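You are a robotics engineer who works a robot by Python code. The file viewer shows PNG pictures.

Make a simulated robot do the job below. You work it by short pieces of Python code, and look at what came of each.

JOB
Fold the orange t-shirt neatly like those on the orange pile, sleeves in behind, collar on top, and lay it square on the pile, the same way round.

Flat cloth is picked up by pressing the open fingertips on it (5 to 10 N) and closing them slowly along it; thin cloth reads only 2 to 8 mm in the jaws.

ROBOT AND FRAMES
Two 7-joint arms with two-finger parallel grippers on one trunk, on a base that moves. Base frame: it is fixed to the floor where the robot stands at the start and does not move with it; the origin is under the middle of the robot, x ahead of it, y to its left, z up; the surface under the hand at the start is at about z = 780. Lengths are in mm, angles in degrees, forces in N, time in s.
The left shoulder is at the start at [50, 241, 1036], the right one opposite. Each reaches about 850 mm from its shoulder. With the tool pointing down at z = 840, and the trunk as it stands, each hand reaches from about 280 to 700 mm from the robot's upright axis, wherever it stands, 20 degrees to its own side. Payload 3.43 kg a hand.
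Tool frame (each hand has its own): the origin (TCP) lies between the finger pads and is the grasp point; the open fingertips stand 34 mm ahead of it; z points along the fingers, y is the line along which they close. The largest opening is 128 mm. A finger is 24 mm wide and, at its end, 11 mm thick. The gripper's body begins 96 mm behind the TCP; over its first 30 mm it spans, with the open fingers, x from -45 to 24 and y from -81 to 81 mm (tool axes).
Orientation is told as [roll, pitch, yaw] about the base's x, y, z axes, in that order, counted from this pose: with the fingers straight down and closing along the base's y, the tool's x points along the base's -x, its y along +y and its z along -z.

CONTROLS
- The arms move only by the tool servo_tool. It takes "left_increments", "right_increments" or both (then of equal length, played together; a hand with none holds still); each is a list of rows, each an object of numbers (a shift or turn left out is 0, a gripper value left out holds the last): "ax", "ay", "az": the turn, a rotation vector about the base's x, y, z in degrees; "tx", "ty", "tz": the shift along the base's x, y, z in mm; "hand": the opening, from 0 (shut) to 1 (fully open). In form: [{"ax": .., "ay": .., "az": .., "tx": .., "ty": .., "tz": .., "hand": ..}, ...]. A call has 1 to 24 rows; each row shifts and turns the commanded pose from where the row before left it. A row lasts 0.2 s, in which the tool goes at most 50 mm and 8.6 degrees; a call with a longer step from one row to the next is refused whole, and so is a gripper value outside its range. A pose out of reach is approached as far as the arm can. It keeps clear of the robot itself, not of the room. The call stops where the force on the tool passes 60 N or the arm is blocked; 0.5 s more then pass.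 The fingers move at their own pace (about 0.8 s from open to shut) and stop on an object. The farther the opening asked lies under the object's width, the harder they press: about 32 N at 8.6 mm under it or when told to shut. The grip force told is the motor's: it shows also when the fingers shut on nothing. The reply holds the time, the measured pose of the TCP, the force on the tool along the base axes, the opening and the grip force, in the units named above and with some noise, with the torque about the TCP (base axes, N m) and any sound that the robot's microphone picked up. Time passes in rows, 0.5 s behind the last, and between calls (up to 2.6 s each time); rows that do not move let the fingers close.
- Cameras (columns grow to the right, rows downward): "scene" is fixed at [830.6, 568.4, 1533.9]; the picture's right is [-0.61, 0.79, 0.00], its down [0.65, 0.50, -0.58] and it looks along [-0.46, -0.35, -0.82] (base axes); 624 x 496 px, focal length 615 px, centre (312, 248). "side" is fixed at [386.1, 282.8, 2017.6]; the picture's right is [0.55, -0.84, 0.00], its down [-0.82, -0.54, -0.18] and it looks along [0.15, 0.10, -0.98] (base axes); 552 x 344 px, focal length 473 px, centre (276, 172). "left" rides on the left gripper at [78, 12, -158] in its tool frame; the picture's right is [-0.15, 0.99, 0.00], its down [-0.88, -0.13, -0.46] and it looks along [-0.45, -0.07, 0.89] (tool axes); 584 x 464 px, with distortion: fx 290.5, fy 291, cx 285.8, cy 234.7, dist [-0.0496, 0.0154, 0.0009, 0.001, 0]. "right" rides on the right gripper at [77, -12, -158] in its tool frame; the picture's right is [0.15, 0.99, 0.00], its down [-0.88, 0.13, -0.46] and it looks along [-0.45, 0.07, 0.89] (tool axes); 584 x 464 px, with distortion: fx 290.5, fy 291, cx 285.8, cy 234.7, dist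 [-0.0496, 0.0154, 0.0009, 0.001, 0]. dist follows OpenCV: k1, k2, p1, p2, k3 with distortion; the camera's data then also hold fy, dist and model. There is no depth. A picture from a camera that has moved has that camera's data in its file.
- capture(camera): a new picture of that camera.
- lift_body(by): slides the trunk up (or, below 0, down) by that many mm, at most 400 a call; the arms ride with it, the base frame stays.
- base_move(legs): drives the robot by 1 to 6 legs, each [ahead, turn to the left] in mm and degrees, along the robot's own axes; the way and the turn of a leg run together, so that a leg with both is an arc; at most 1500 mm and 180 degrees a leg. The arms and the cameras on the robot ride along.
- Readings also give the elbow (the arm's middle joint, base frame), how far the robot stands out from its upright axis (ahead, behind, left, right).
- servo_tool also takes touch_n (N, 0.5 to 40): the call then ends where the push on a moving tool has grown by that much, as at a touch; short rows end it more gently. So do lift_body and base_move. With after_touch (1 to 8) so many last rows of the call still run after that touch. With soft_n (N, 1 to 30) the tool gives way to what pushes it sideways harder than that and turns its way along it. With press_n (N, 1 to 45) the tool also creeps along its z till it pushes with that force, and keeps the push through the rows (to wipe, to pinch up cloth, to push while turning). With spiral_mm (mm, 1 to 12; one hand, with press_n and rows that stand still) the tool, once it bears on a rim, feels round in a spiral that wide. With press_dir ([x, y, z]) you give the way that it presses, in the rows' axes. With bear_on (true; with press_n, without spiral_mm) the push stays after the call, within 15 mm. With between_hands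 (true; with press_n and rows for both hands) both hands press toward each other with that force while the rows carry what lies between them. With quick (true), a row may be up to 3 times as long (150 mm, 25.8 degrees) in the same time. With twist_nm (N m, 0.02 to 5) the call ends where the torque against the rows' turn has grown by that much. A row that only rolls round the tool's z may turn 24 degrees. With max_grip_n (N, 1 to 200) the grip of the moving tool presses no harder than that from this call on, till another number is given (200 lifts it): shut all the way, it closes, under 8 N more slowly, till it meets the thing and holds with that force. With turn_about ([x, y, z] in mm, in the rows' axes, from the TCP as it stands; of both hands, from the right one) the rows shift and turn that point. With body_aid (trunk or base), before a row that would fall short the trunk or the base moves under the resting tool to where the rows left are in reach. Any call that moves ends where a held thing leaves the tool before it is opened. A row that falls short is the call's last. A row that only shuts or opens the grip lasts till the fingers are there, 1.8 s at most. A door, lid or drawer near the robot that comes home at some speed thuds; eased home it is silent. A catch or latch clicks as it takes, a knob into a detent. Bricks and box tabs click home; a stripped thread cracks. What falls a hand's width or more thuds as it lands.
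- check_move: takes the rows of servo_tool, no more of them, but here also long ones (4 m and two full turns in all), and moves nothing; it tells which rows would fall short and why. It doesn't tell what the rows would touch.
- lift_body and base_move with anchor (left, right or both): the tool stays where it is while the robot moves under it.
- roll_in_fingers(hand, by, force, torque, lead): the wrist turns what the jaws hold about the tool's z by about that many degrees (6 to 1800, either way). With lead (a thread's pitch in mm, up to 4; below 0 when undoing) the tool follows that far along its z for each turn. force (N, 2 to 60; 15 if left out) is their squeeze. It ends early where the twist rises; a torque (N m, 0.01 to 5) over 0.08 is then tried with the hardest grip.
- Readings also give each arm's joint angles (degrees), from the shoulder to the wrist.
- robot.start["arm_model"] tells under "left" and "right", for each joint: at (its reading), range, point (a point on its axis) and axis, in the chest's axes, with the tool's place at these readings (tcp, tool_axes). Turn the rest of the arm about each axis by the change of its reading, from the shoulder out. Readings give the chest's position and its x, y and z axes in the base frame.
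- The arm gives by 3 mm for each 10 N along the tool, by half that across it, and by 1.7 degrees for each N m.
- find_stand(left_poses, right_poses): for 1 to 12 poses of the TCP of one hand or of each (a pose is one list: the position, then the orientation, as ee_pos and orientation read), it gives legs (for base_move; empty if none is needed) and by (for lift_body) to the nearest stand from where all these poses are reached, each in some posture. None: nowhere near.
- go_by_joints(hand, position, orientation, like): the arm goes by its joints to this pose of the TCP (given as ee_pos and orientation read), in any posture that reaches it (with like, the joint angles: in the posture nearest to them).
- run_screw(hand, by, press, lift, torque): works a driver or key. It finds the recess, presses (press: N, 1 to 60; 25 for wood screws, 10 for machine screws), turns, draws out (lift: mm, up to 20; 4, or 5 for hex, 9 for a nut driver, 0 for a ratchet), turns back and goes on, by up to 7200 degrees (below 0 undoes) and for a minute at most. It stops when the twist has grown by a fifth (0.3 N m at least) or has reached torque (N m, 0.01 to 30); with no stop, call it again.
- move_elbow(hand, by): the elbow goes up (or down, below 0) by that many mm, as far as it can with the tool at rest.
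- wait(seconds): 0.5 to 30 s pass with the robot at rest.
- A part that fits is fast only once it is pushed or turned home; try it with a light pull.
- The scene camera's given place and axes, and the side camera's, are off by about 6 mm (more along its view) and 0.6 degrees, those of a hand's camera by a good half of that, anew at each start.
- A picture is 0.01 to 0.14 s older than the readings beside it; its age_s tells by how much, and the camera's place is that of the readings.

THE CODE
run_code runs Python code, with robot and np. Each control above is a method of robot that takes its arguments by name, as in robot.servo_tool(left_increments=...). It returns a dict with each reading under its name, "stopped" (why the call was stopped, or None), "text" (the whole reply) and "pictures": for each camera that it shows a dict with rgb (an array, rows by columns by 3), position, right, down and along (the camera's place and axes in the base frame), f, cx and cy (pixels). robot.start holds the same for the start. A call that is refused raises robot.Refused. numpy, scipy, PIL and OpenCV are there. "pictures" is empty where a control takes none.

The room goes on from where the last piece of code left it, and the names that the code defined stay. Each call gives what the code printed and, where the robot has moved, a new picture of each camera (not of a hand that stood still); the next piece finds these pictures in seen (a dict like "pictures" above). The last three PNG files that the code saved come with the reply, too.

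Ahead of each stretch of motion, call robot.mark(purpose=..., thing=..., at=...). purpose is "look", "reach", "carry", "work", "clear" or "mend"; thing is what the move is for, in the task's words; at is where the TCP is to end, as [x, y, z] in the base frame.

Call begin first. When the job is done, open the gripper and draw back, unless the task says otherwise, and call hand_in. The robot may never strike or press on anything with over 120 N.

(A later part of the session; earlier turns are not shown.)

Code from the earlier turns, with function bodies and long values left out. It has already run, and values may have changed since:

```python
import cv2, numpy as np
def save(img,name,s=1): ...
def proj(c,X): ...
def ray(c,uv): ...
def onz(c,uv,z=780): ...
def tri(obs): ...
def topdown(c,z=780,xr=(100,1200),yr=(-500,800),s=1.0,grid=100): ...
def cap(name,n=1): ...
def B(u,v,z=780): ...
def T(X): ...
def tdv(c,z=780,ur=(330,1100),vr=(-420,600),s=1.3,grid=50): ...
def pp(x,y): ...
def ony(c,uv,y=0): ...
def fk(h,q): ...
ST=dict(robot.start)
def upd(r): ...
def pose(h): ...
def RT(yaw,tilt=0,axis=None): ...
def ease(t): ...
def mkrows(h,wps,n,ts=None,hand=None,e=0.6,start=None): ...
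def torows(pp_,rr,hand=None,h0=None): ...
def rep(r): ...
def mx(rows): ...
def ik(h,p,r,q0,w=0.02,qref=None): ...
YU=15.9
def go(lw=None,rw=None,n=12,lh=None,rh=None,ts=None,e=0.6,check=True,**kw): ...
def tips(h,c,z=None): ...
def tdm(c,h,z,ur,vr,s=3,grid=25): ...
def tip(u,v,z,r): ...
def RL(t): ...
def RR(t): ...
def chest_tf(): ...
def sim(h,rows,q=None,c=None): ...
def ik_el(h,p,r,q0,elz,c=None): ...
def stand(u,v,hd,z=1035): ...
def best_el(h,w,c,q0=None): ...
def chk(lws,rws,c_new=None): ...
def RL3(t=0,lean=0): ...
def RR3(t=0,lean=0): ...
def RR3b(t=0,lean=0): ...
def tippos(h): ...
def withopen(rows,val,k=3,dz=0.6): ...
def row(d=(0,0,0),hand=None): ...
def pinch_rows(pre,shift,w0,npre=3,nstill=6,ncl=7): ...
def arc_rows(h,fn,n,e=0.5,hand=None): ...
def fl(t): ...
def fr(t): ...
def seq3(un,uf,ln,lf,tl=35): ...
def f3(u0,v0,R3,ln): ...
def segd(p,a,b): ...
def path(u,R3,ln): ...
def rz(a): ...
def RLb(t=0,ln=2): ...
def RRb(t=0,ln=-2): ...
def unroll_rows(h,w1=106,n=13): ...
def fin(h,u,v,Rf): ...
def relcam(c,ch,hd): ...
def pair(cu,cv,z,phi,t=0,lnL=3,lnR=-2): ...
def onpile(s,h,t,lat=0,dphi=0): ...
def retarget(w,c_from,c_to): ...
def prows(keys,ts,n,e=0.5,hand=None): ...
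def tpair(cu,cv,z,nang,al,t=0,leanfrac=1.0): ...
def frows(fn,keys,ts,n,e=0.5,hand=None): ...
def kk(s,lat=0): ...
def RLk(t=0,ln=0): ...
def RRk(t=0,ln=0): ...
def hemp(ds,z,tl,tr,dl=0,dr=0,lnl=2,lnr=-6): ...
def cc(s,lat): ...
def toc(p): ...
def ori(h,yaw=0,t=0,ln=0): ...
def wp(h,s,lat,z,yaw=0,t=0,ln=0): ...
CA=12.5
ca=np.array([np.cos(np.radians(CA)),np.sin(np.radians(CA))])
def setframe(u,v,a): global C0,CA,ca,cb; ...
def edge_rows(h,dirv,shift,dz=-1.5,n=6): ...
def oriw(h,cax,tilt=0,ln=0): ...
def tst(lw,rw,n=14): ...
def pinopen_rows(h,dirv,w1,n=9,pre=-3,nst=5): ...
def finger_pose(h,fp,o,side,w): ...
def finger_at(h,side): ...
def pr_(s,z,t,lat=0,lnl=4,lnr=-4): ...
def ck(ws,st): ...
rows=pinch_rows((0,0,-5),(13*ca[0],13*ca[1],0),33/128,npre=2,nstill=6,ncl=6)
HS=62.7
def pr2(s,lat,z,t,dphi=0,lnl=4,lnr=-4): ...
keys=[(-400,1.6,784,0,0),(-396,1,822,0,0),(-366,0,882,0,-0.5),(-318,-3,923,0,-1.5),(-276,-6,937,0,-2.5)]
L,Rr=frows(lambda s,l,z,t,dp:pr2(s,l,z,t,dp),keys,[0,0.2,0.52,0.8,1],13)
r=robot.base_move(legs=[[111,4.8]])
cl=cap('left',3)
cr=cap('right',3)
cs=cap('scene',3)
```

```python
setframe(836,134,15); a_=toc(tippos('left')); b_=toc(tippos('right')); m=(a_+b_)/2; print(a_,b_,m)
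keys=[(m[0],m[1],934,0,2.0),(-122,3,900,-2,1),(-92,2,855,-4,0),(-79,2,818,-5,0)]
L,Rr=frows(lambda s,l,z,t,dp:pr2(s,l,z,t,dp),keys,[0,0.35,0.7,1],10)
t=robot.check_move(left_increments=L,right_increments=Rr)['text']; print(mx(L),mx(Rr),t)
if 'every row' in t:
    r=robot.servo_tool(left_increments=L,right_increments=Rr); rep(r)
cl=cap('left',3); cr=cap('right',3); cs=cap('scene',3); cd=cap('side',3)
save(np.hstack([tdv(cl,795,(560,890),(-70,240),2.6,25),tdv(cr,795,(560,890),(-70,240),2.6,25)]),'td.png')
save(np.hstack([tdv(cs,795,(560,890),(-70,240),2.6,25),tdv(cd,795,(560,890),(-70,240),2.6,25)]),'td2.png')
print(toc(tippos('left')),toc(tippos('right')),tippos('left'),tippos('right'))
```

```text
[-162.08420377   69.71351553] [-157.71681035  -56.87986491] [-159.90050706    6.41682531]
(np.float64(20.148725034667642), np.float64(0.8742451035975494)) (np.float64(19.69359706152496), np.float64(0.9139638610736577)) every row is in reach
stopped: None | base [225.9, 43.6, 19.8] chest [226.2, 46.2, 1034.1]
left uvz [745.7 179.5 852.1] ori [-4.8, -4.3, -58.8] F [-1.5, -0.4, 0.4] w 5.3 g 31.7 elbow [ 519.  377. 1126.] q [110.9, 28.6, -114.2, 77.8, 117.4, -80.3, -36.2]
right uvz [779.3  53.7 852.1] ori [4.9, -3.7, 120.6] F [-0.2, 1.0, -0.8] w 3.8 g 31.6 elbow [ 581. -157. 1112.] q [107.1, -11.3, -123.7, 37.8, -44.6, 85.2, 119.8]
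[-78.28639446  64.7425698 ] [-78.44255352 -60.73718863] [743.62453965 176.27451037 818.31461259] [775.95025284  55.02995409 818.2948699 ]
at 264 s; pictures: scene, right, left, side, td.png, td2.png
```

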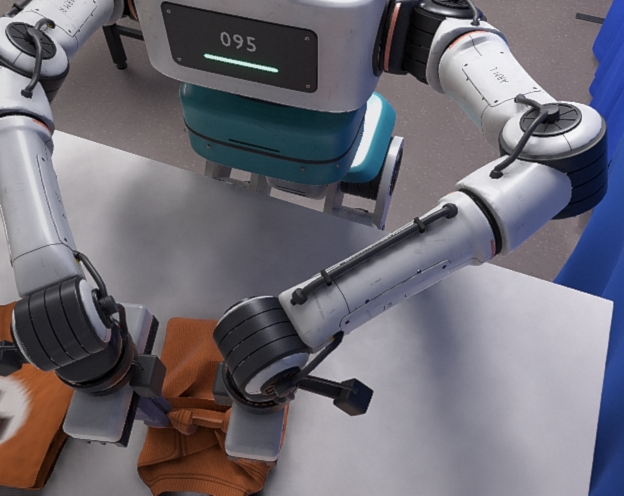

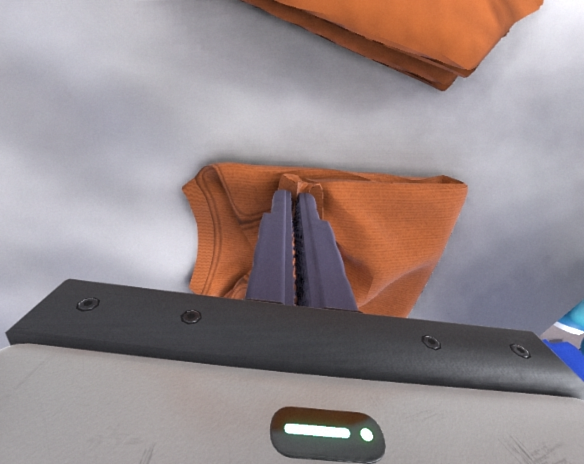

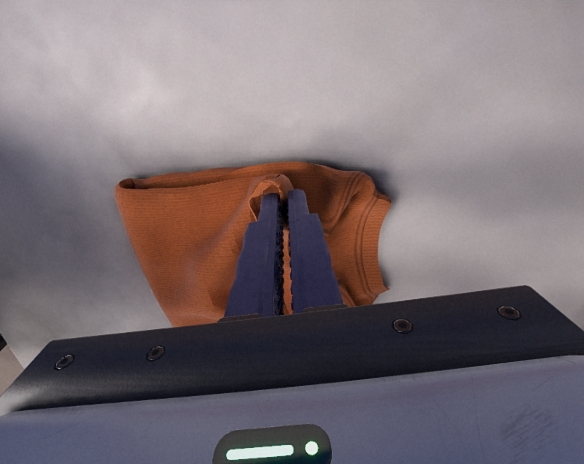

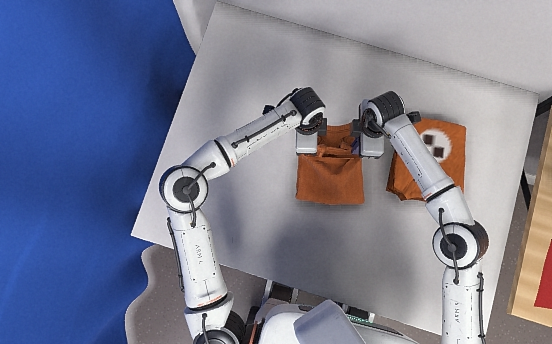

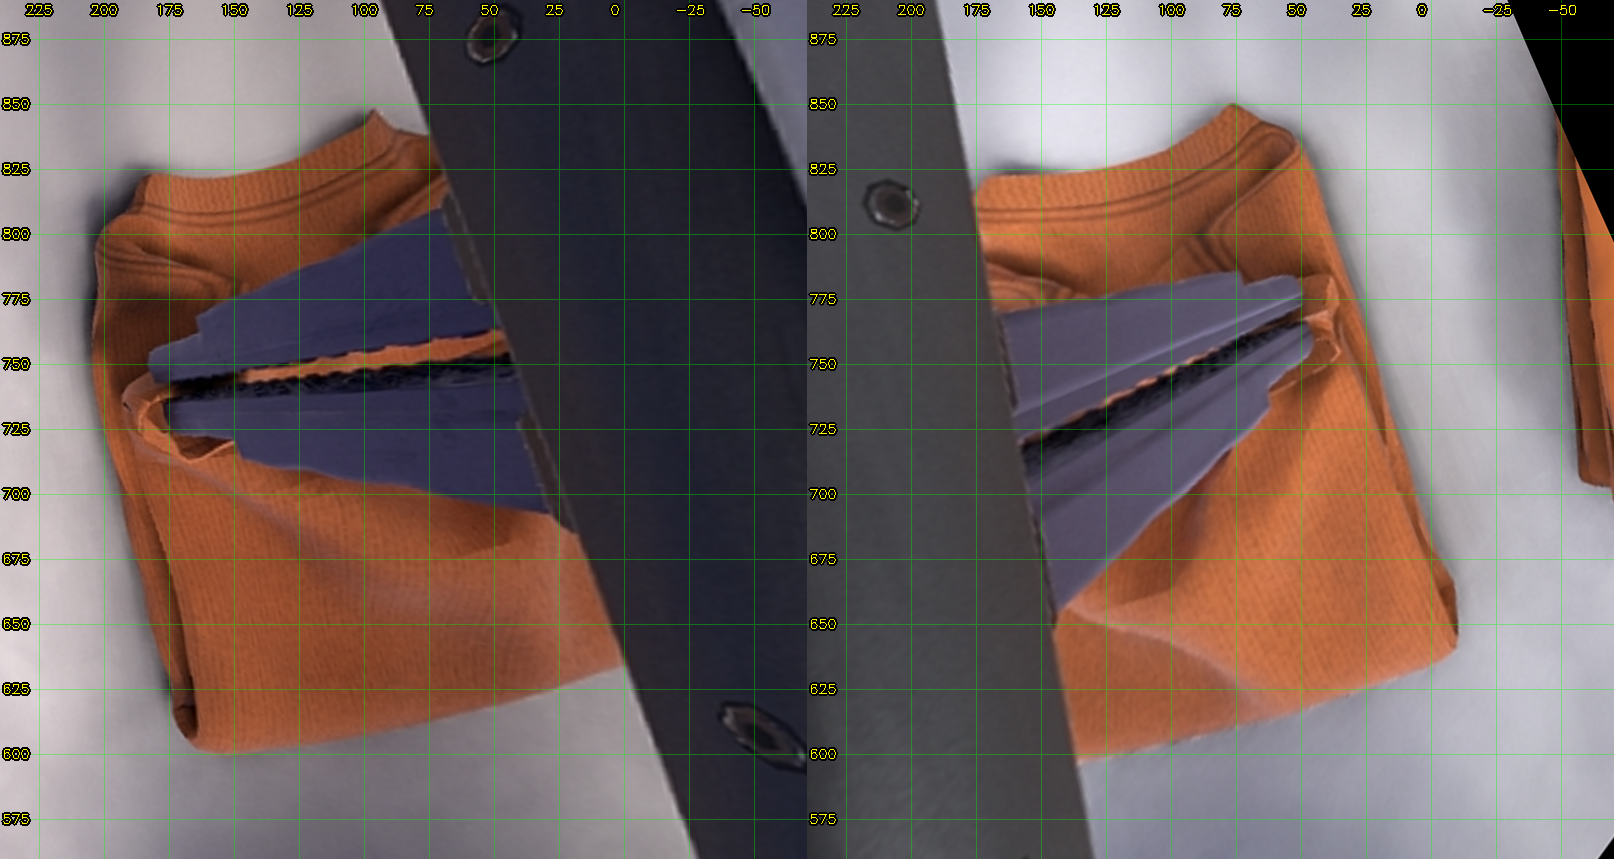

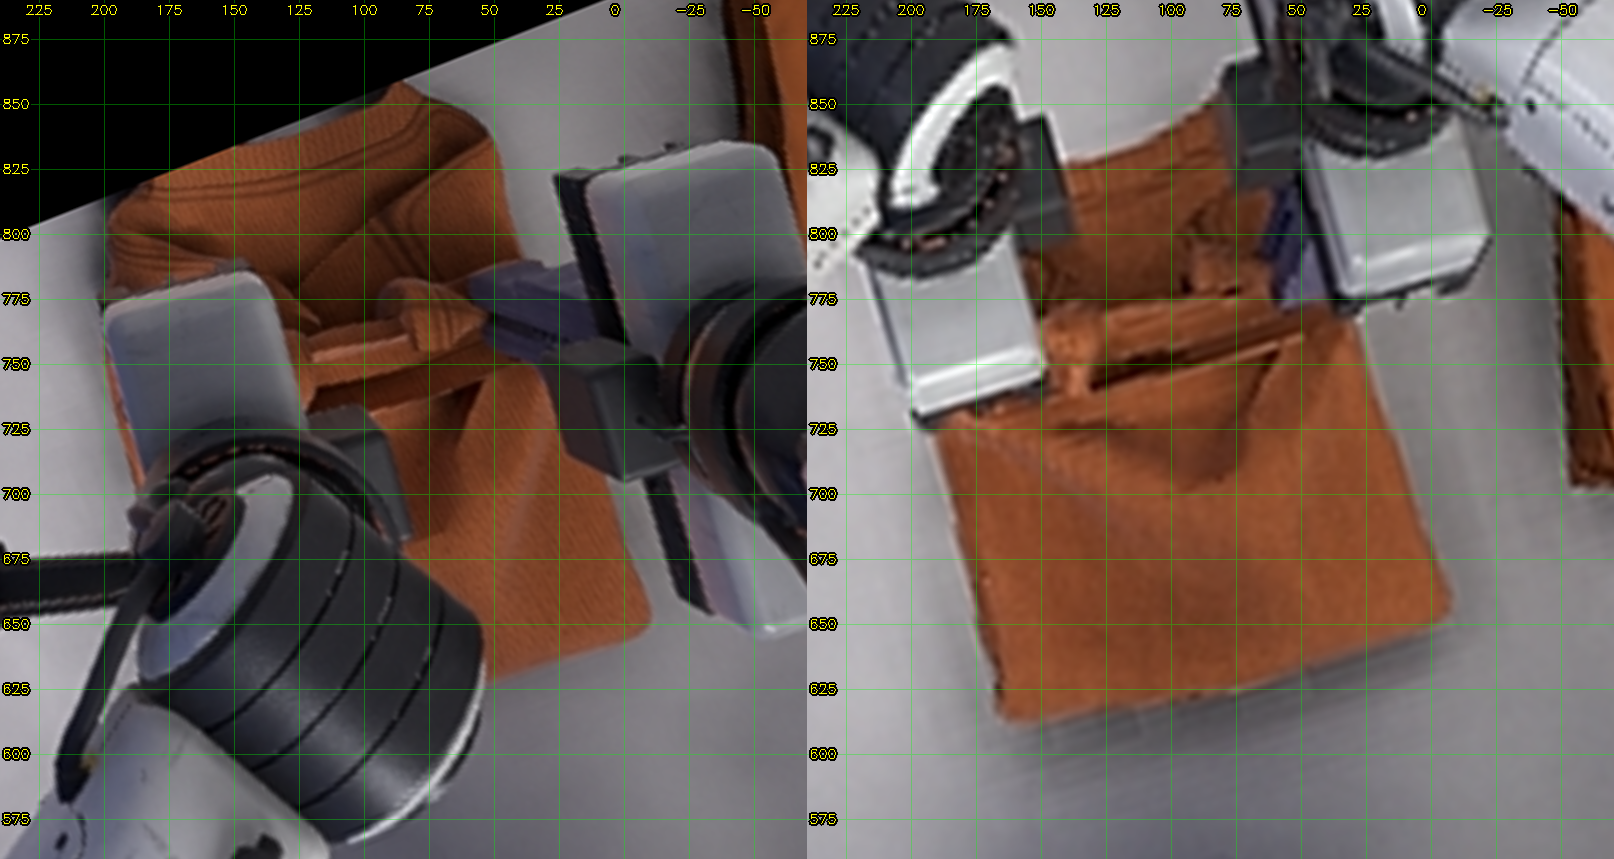

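```python
def play(keys,ts,n,hand=None,e=0.5,fn=None,**kw):
    L,Rr=frows(fn or (lambda *k:pr2(*k)),keys,ts,n,e,hand)
    t=robot.check_move(left_increments=L,right_increments=Rr)['text']; print(np.round(mx(L),1),np.round(mx(Rr),1),t[:300])
    if 'every row' in t:
        r=robot.servo_tool(left_increments=L,right_increments=Rr,**kw); rep(r); return r
L,Rr=frows(lambda *k:pr2(*k),[(-78.4,2,818,-5,0),(-72,5,807,-5,0)],[0,1],3)
op=[row(hand=0.14),row(hand=0.2),row((0,0,3),0.22)]
t=robot.check_move(left_increments=L+op,right_increments=Rr+op)['text']; print(t)
r=robot.servo_tool(left_increments=L+op,right_increments=Rr+op); rep(r)
robot.mark(purpose='work',thing='orange t-shirt: smooth the hem edge',at=list(map(float,pr2(-68,4,797,7)[0][0])))
r=play([(-72,5,810,-5,0),(-76,5,838,-2,0),(-104,4,838,6,0)],[0,0.5,1],6,hand=[0.22,0.22,0.22,0.15,0.05,0.0])
cl=cap('left',3); cr=cap('right',3); cs=cap('scene',3); cd=cap('side',3)
save(np.hstack([tdm(cl,['left'],803,(660,890),(20,240),3.8,25),tdm(cr,['right'],803,(660,890),(0,220),3.8,25)]),'td.png')
```

```text
every row is in reach
stopped: None | base [225.9, 43.6, 19.8] chest [226.2, 46.2, 1034.5]
left uvz [750.9 183.8 843.7] ori [-5.3, -3.8, -58.7] F [0.2, 0.5, -0.8] w 28.1 g 0.0 elbow [ 522.  374. 1121.] q [109.4, 28.0, -114.3, 75.6, 117.1, -80.6, -37.5]
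right uvz [784.6  57.7 844.2] ori [5.1, -4.2, 120.7] F [1.4, 0.2, -0.4] w 28.9 g 0.0 elbow [ 583. -151. 1096.] q [103.7, -12.4, -119.7, 33.2, -49.1, 87.0, 118.8]
[13.2  3.1] [13.2  3.1] every row is in reach
stopped: None | base [225.9, 43.6, 19.8] chest [226.2, 46.1, 1035.5]
left uvz [714.4 173.  871.9] ori [6.2, -4.1, -59.4] F [0.1, 0.6, -1.0] w 0.0 g 24.0 elbow [ 488.  404. 1156.] q [119.0, 34.6, -116.2, 98.0, 108.3, -72.7, -22.3]
right uvz [747.7  46.8 871.7] ori [-6.0, -4.2, 121.0] F [1.0, 0.9, -0.4] w 0.0 g 24.6 elbow [ 573. -225. 1173.] q [118.1, 1.2, -120.3, 71.4, -54.1, 67.6, 136.8]
at 273 s; pictures: scene, right, left, side, td.png
```

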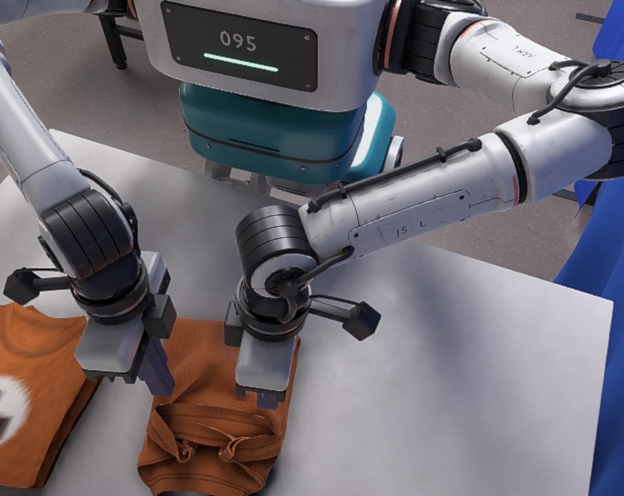

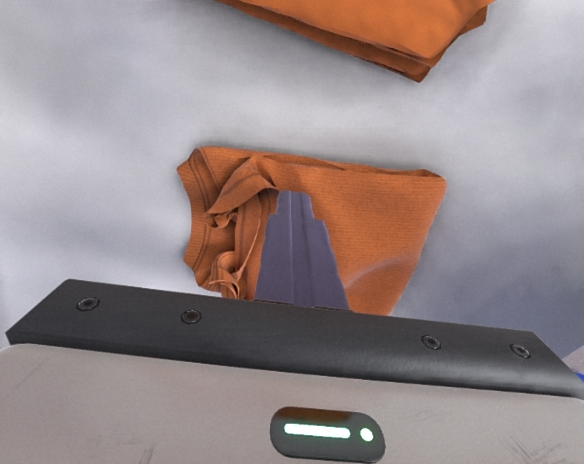

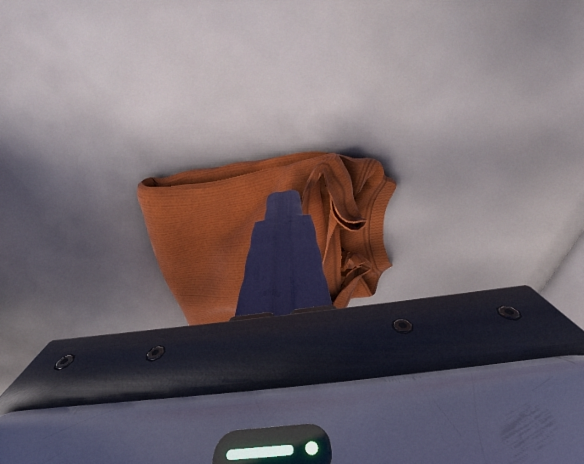

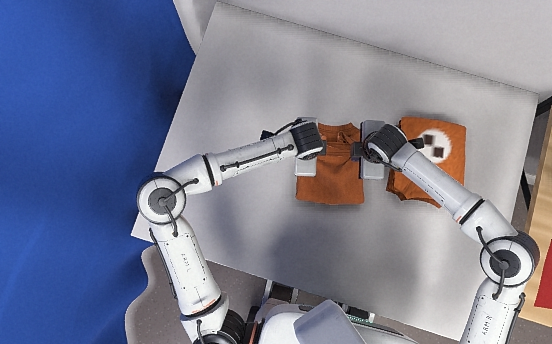

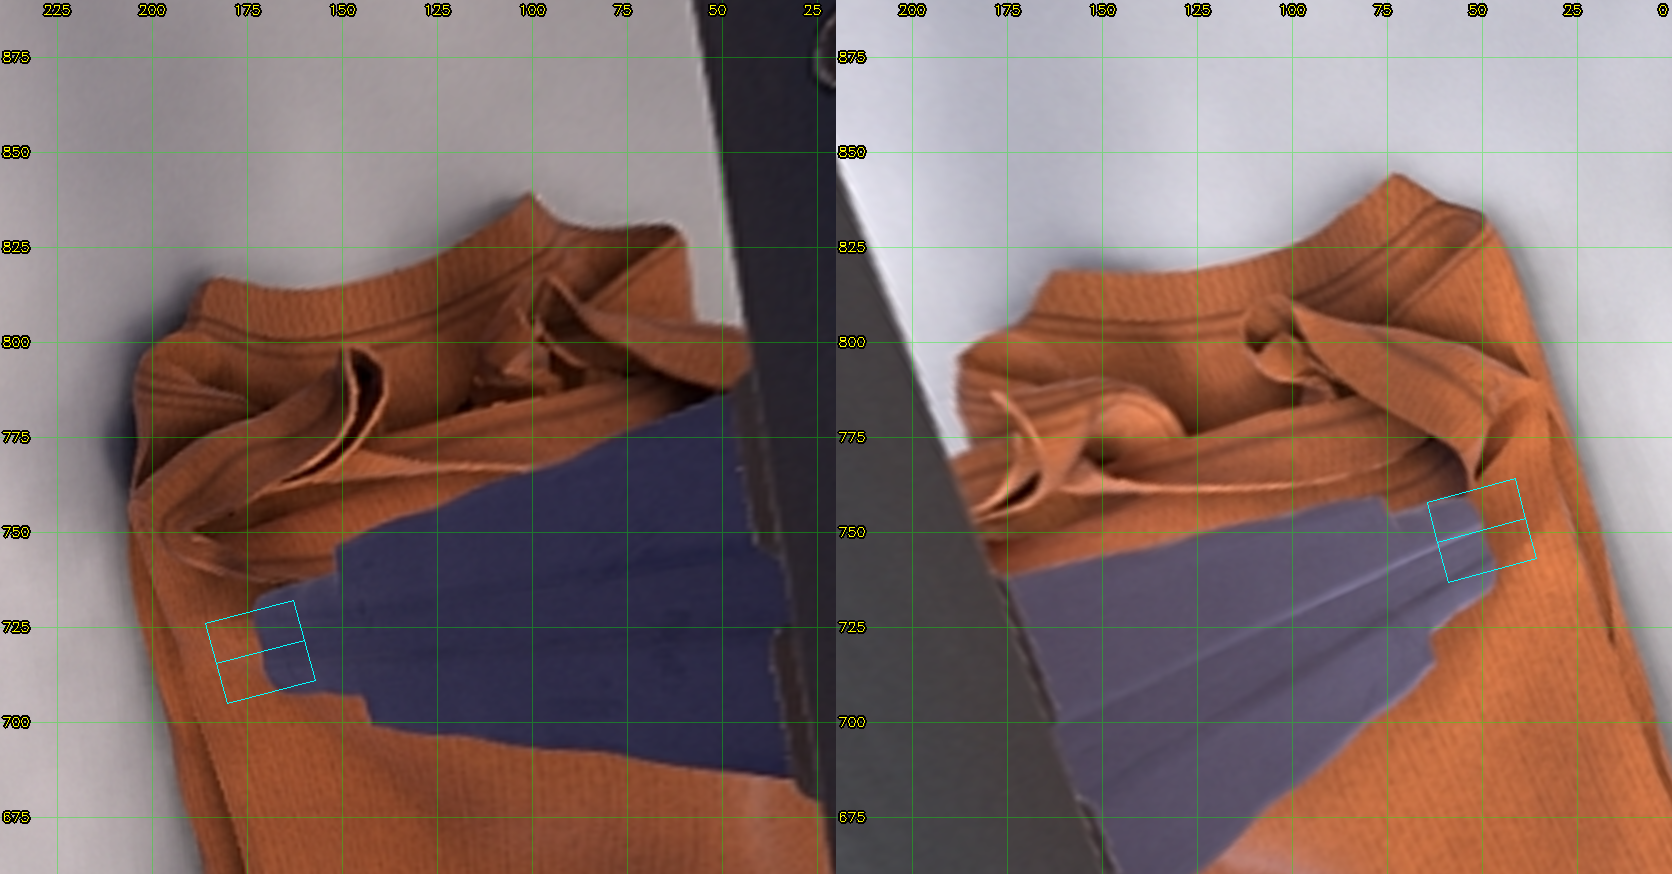

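```python
r=play([(-104,4,838,6,0),(-104,4,797,7,0)],[0,1],5)
L=pinopen_rows('left',ca,92,n=11,pre=-5,nst=5); Rr=pinopen_rows('right',ca,92,n=11,pre=-5,nst=5)
print(robot.check_move(left_increments=L,right_increments=Rr)['text'])
r=robot.servo_tool(left_increments=L,right_increments=Rr,press_n=5); rep(r)
print(toc(tippos('left')),toc(tippos('right')),tippos('left'),tippos('right'))
cl=cap('left',3); cr=cap('right',3); cs=cap('scene',3); cd=cap('side',3)
save(np.hstack([tdm(cl,['left'],795,(660,890),(20,240),3.8,25),tdm(cr,['right'],795,(660,890),(0,220),3.8,25)]),'td.png')
```

```text
[10.2  0.2] [10.2  0.4] every row is in reach
stopped: None | base [225.9, 43.6, 19.8] chest [226.1, 46.2, 1034.1]
left uvz [713.8 172.2 830.2] ori [6.9, -3.9, -59.5] F [0.2, -0.7, -1.0] w 0.0 g 24.2 elbow [ 495.  402. 1143.] q [116.2, 34.1, -119.4, 100.1, 104.1, -67.3, -19.7]
right uvz [747.5  46.9 830.9] ori [-6.9, -3.9, 121.5] F [0.6, 0.3, 0.5] w 0.0 g 23.7 elbow [ 580. -223. 1157.] q [115.4, 0.9, -122.7, 74.0, -57.2, 62.2, 138.8]
every row is in reach
stopped: None | base [225.9, 43.5, 19.8] chest [225.6, 45.8, 1034.1]
left uvz [757.5 182.7 828. ] ori [6.6, -4.0, -59.4] F [-1.8, -0.6, 4.4] w 92.0 g 0.1 elbow [ 511.  389. 1128.] q [111.8, 31.2, -117.3, 88.0, 105.7, -69.3, -27.9]
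right uvz [790.9  58.7 829.7] ori [-6.6, -4.0, 121.5] F [-1.8, -1.0, 4.7] w 92.3 g 0.5 elbow [ 587. -194. 1126.] q [109.3, -4.4, -121.6, 56.5, -55.8, 68.1, 129.6]
[-59.31422289  64.93496204] [-59.14952078 -58.70983427] [761.90045537 181.37070633 794.30759938] [794.06117351  61.98163234 796.00759938]
at 279 s; pictures: scene, right, left, side, td.png
```

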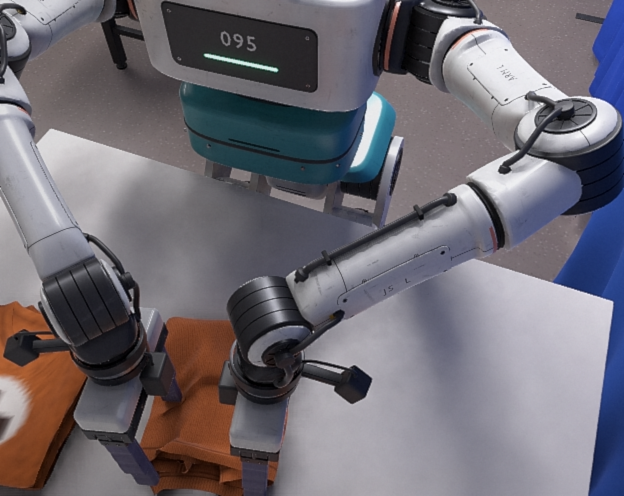

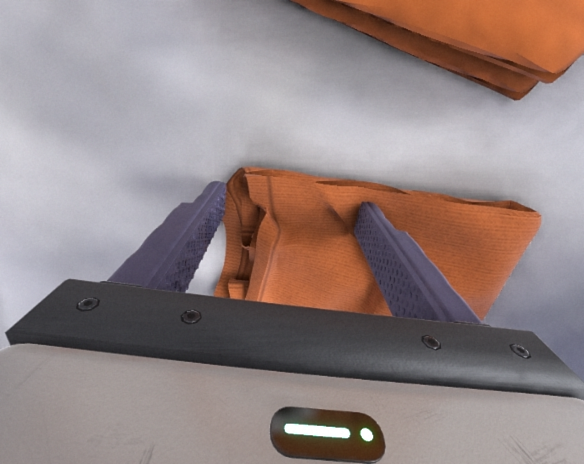

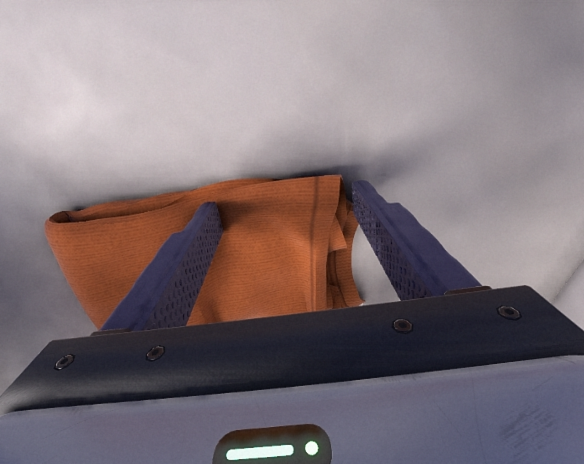

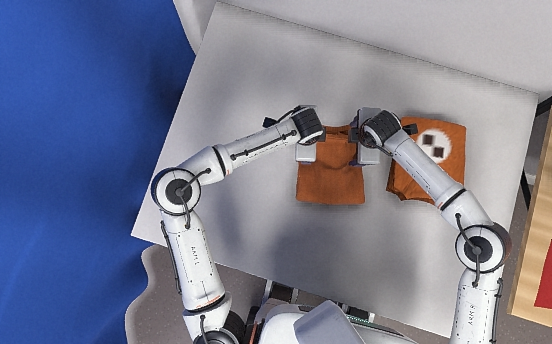

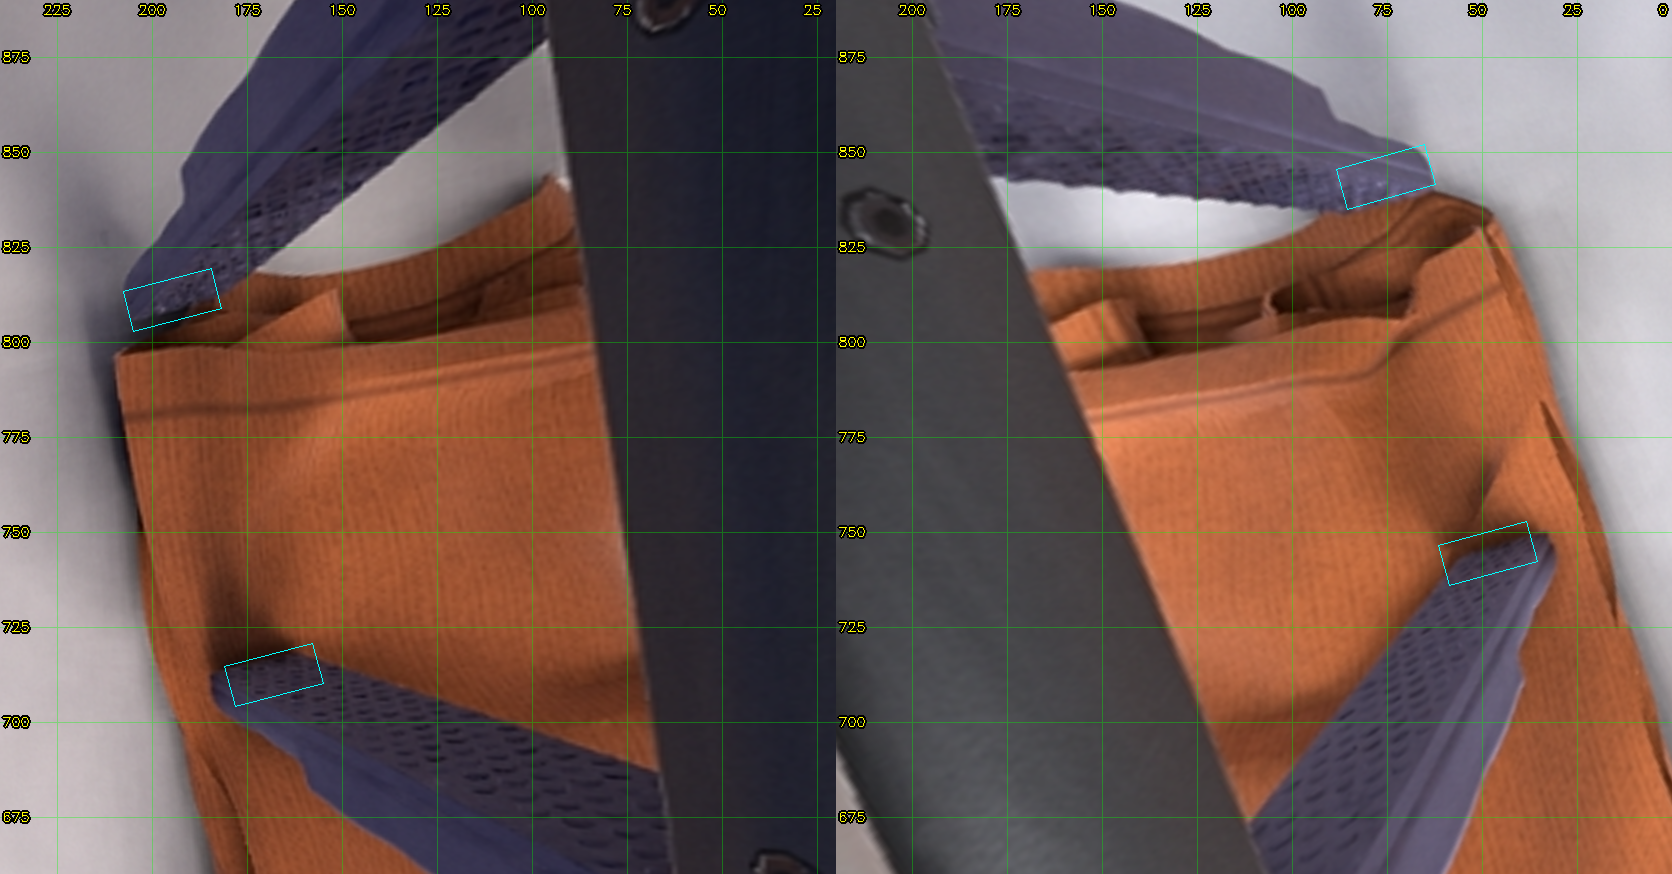

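```python
robot.mark(purpose='reach',thing='orange t-shirt: collar end of the folded shirt',at=list(map(float,pr2(-77,3,789,0)[0][0])))
r=play([(-59,3,795,7,0),(-58,3,820,5,0),(-56,2.5,822,1,0),(-56,2.5,799,0.5,0)],[0,0.3,0.68,1],10,hand=[92/128,92/128,0.65,0.52,0.42]+[49/128]*5,e=0.2)
cl=cap('left',3); cr=cap('right',3)
save(np.hstack([tdm(cl,['left'],795,(660,890),(20,240),3.8,25),tdm(cr,['right'],795,(660,890),(0,220),3.8,25)]),'td.png')
```

```text
[10.1  1.4] [9.8 1.4] every row is in reach
stopped: None | base [225.9, 43.6, 19.8] chest [226.1, 46.2, 1035.1]
left uvz [765.4 185.5 830.1] ori [0.7, -3.9, -59.6] F [-0.4, -0.4, -0.6] w 48.6 g 0.1 elbow [ 521.  378. 1120.] q [109.3, 28.6, -115.6, 78.8, 111.8, -74.7, -35.5]
right uvz [798.7  58.9 830.3] ori [-0.9, -4.0, 121.2] F [0.4, 0.0, -0.2] w 49.4 g 0.1 elbow [ 588. -167. 1102.] q [104.6, -9.2, -120.1, 41.3, -52.8, 78.1, 122.0]
at 281 s; pictures: scene, right, left, side, td.png
```

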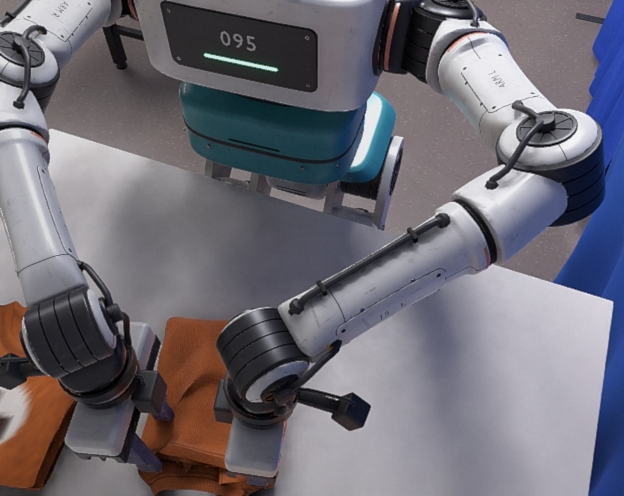

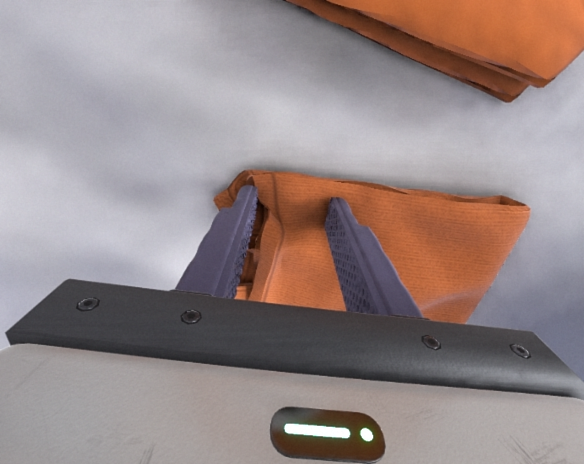

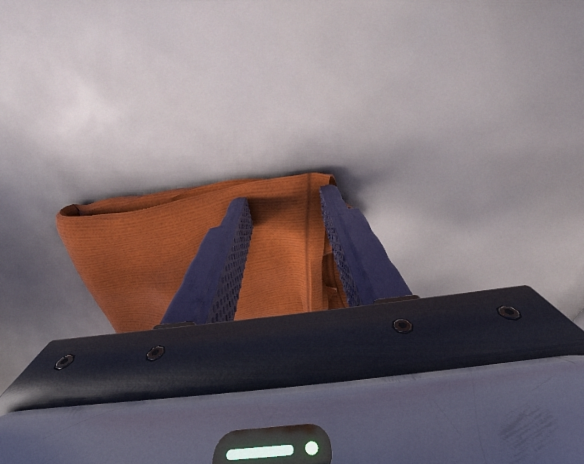

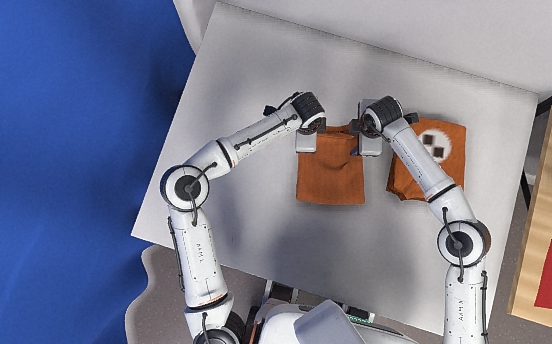

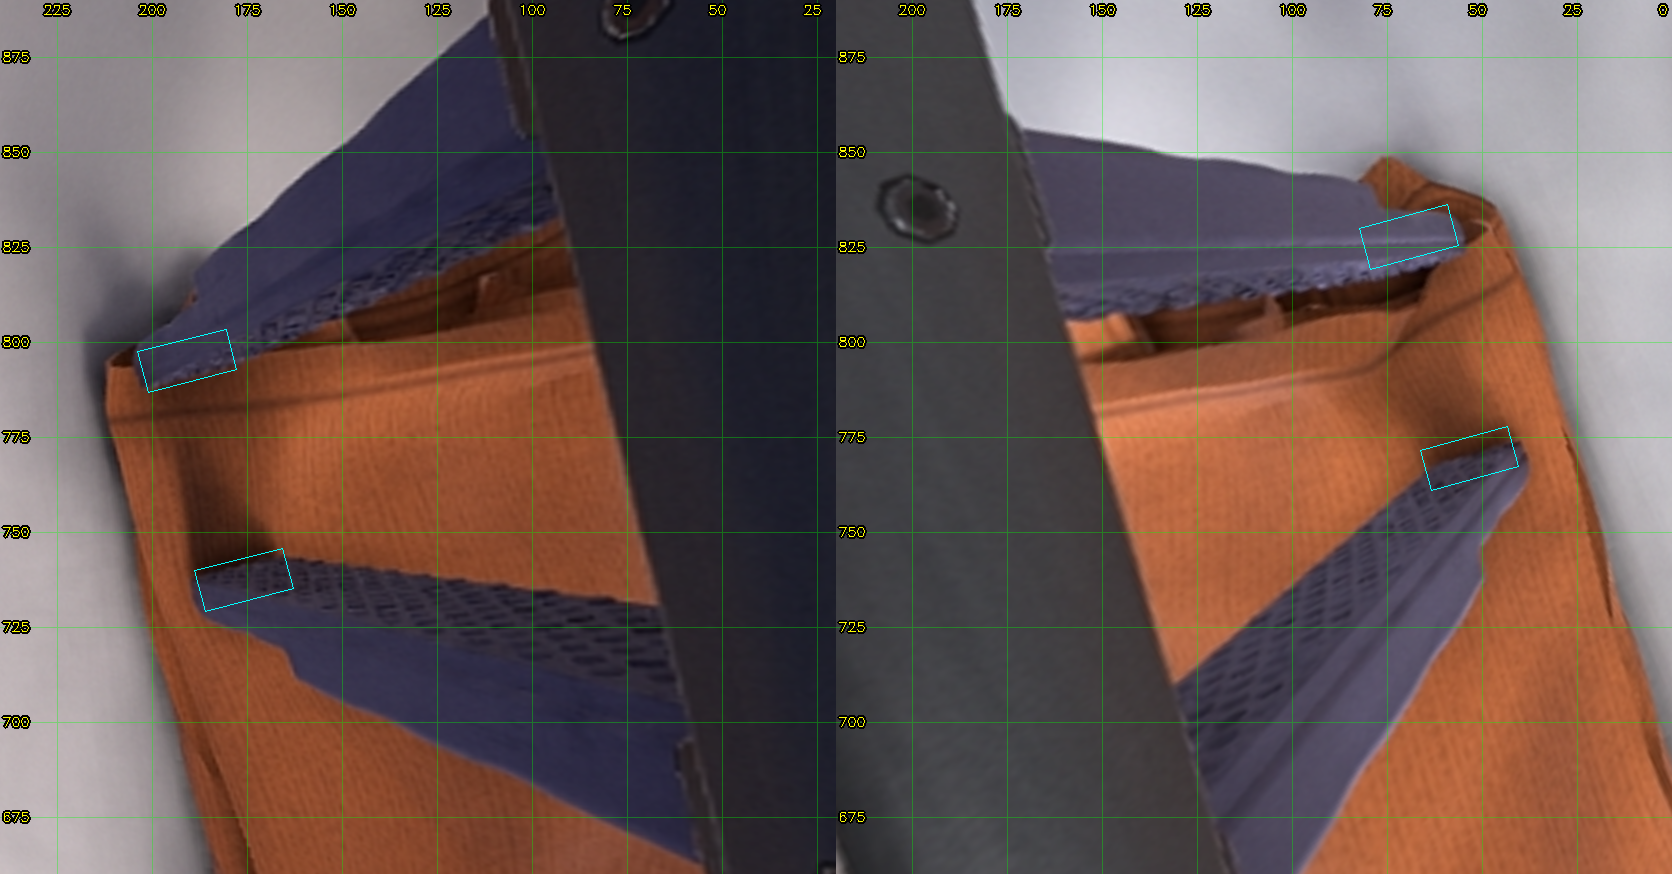

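```python
lw=[wp('left',-57,65,810,0,0.5,4),wp('left',-59,65,810,0,0.5,4),wp('left',-59,65,796,0,0,4)]
rw=[wp('right',-57,-61,816,0,0.5,-4),wp('right',-63,-62,816,0,0.5,-4),wp('right',-63,-62,796,0,0,-4)]
r=go(lw,rw,n=7,ts=[0.33,0.62,1],e=0.2,lh=52/128,rh=[49/128,49/128,44/128,44/128,44/128,44/128,44/128])
cl=cap('left',2); cr=cap('right',2)
save(np.hstack([tdm(cl,['left'],793,(700,880),(100,240),4.5,25),tdm(cr,['right'],793,(700,880),(0,140),4.5,25)]),'td.png')
print(toc(tippos('left')),toc(tippos('right')))
```

```text
[array([7.6, 0.2]), array([10.7,  0.2])]
stopped: None | base [225.9, 43.6, 19.8] chest [226.3, 46.2, 1035.0]
left uvz [761.8 183.6 830. ] ori [0.3, -4.0, -59.0] F [0.5, 0.5, 0.0] w 51.7 g 0.0 elbow [ 521.  379. 1118.] q [109.0, 29.0, -114.9, 79.5, 111.5, -75.1, -34.4]
right uvz [792.   55.4 830. ] ori [0.1, -3.9, 120.7] F [1.0, 0.1, 0.0] w 44.5 g 0.2 elbow [ 588. -174. 1105.] q [105.2, -8.1, -119.9, 43.9, -52.8, 78.2, 123.5]
[-58.68845136  64.7904996 ] [-62.94271301 -62.25803674]
at 283 s; pictures: scene, right, left, side, td.png
```

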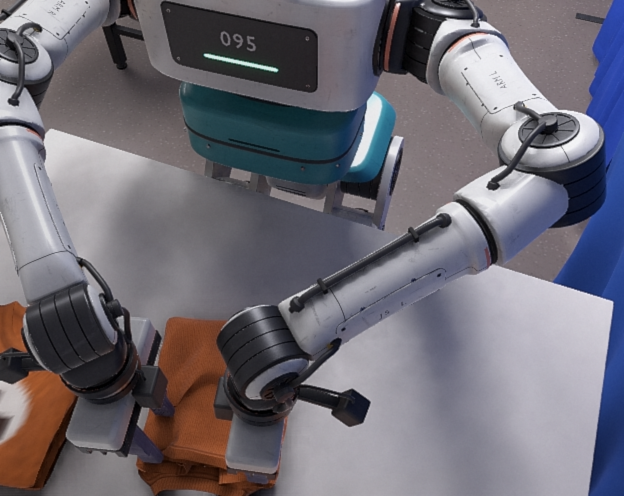

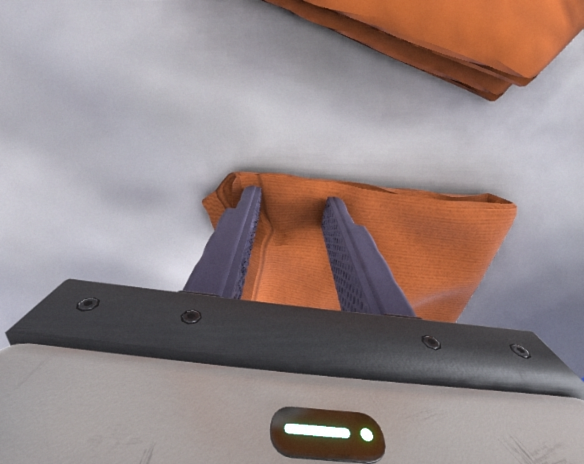

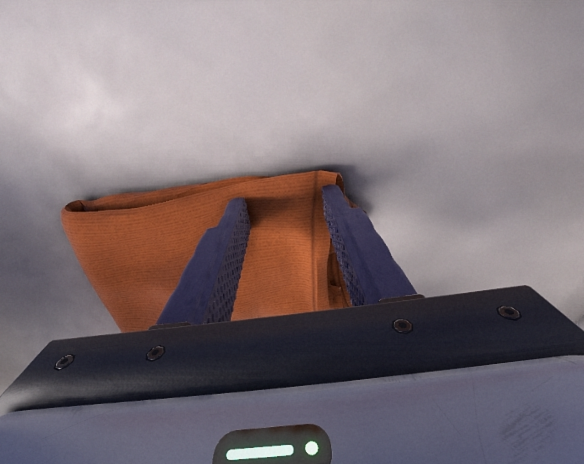

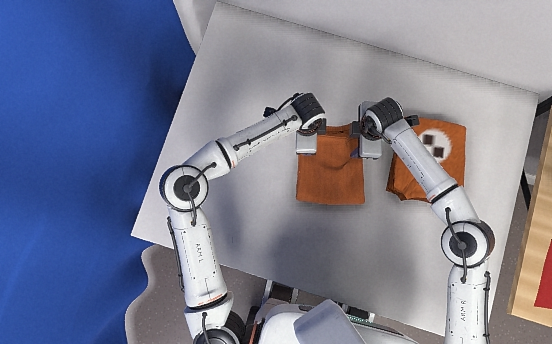

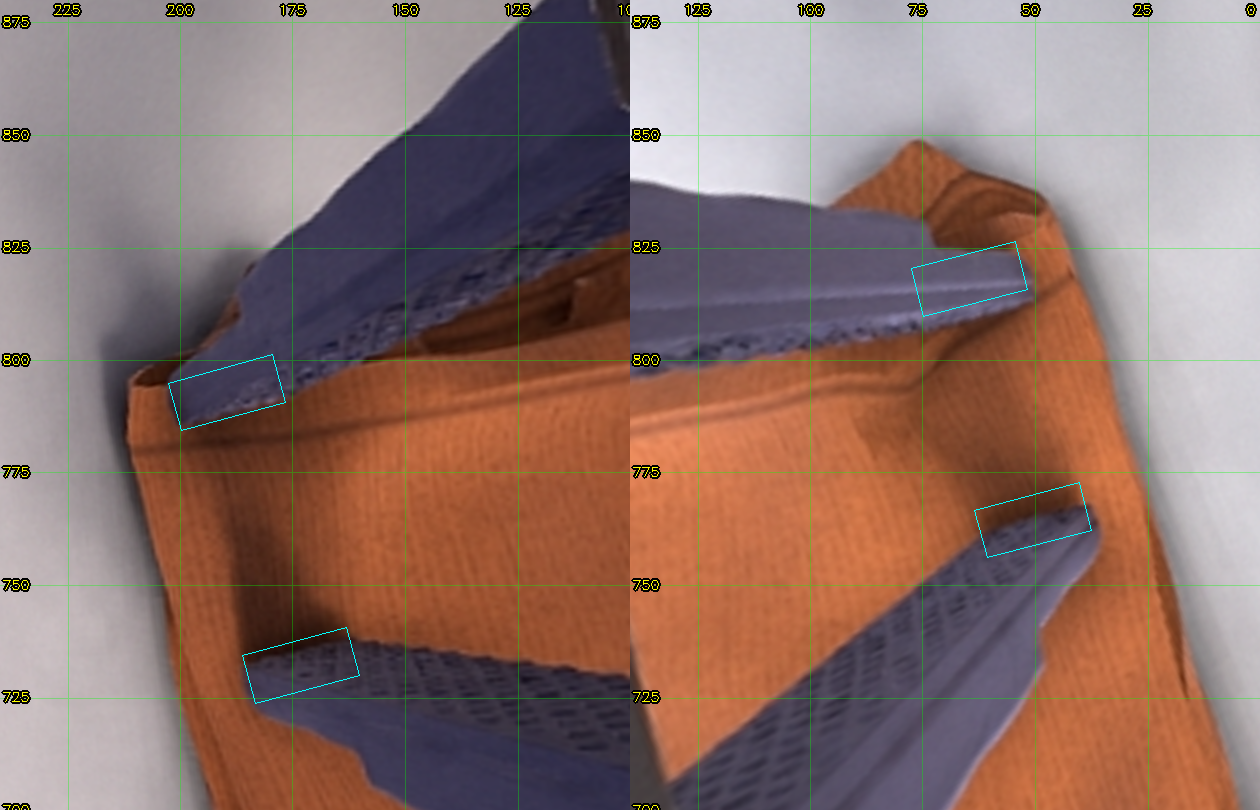

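```python
L=pinch_rows((0,0,-6),(-21*ca[0],-21*ca[1],0),52/128,npre=2,nstill=6,ncl=8)
Rr=pinch_rows((0,0,-6),(-17*ca[0],-17*ca[1],0),44/128,npre=2,nstill=6,ncl=8)
r=robot.servo_tool(left_increments=L,right_increments=Rr,press_n=9); rep(r)
a_=toc(tippos('left')); b_=toc(tippos('right')); print(a_,b_,tippos('left')[2],tippos('right')[2])
HS=(a_[1]-b_[1])/2; m=(a_+b_)/2; GS=m.copy()
robot.mark(purpose='carry',thing='orange t-shirt: turn it face up onto the pile',at=list(map(float,onpile(70,25,55)[0][0])))
r=play([(m[0],m[1],tippos('left')[2],0,0),(m[0]-2,m[1],815,1,0),(m[0]-14,m[1],850,5,0)],[0,0.45,1],6)
cl=cap('left',2); cr=cap('right',2); cs=cap('scene',3)
save(np.hstack([cl['rgb'][80:330,50:450],cr['rgb'][80:330,150:550]]),'hands.png',2.2)
save(cs['rgb'][290:,80:340],'sc.png',4)
```

```text
stopped: None | base [225.9, 43.6, 19.9] chest [225.4, 45.7, 1035.0]
left uvz [742.5 177.3 822. ] ori [0.5, -4.1, -59.0] F [2.8, 0.6, 9.1] w 8.4 g 29.6 elbow [ 516.  387. 1117.] q [109.0, 30.9, -114.6, 85.4, 109.5, -73.6, -30.3]
right uvz [777.7  52.  822.9] ori [-0.5, -3.8, 120.6] F [2.8, 1.4, 9.4] w 6.5 g 15.8 elbow [ 590. -189. 1114.] q [106.8, -5.2, -120.2, 52.3, -53.8, 74.4, 127.6]
[-78.83952958  63.57712699] [-77.21232212 -61.83803655] 788.0883046829632 788.9760418476345
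[13.3  1.5] [13.3  1.5] every row is in reach
stopped: None | base [225.9, 43.6, 19.8] chest [226.3, 46.2, 1035.1]
left uvz [726.1 173.1 878.3] ori [4.5, -3.9, -59.3] F [-1.0, 0.1, -1.0] w 8.0 g 27.7 elbow [ 496.  398. 1148.] q [116.6, 33.4, -113.1, 92.8, 109.4, -76.4, -25.2]
right uvz [758.7  46.2 878.8] ori [-4.2, -4.2, 121.4] F [0.5, 2.1, -1.4] w 5.3 g 32.4 elbow [ 578. -219. 1162.] q [115.9, 0.3, -118.1, 65.2, -54.0, 72.5, 133.2]
at 289 s; pictures: scene, right, left, side, hands.png, sc.png
```

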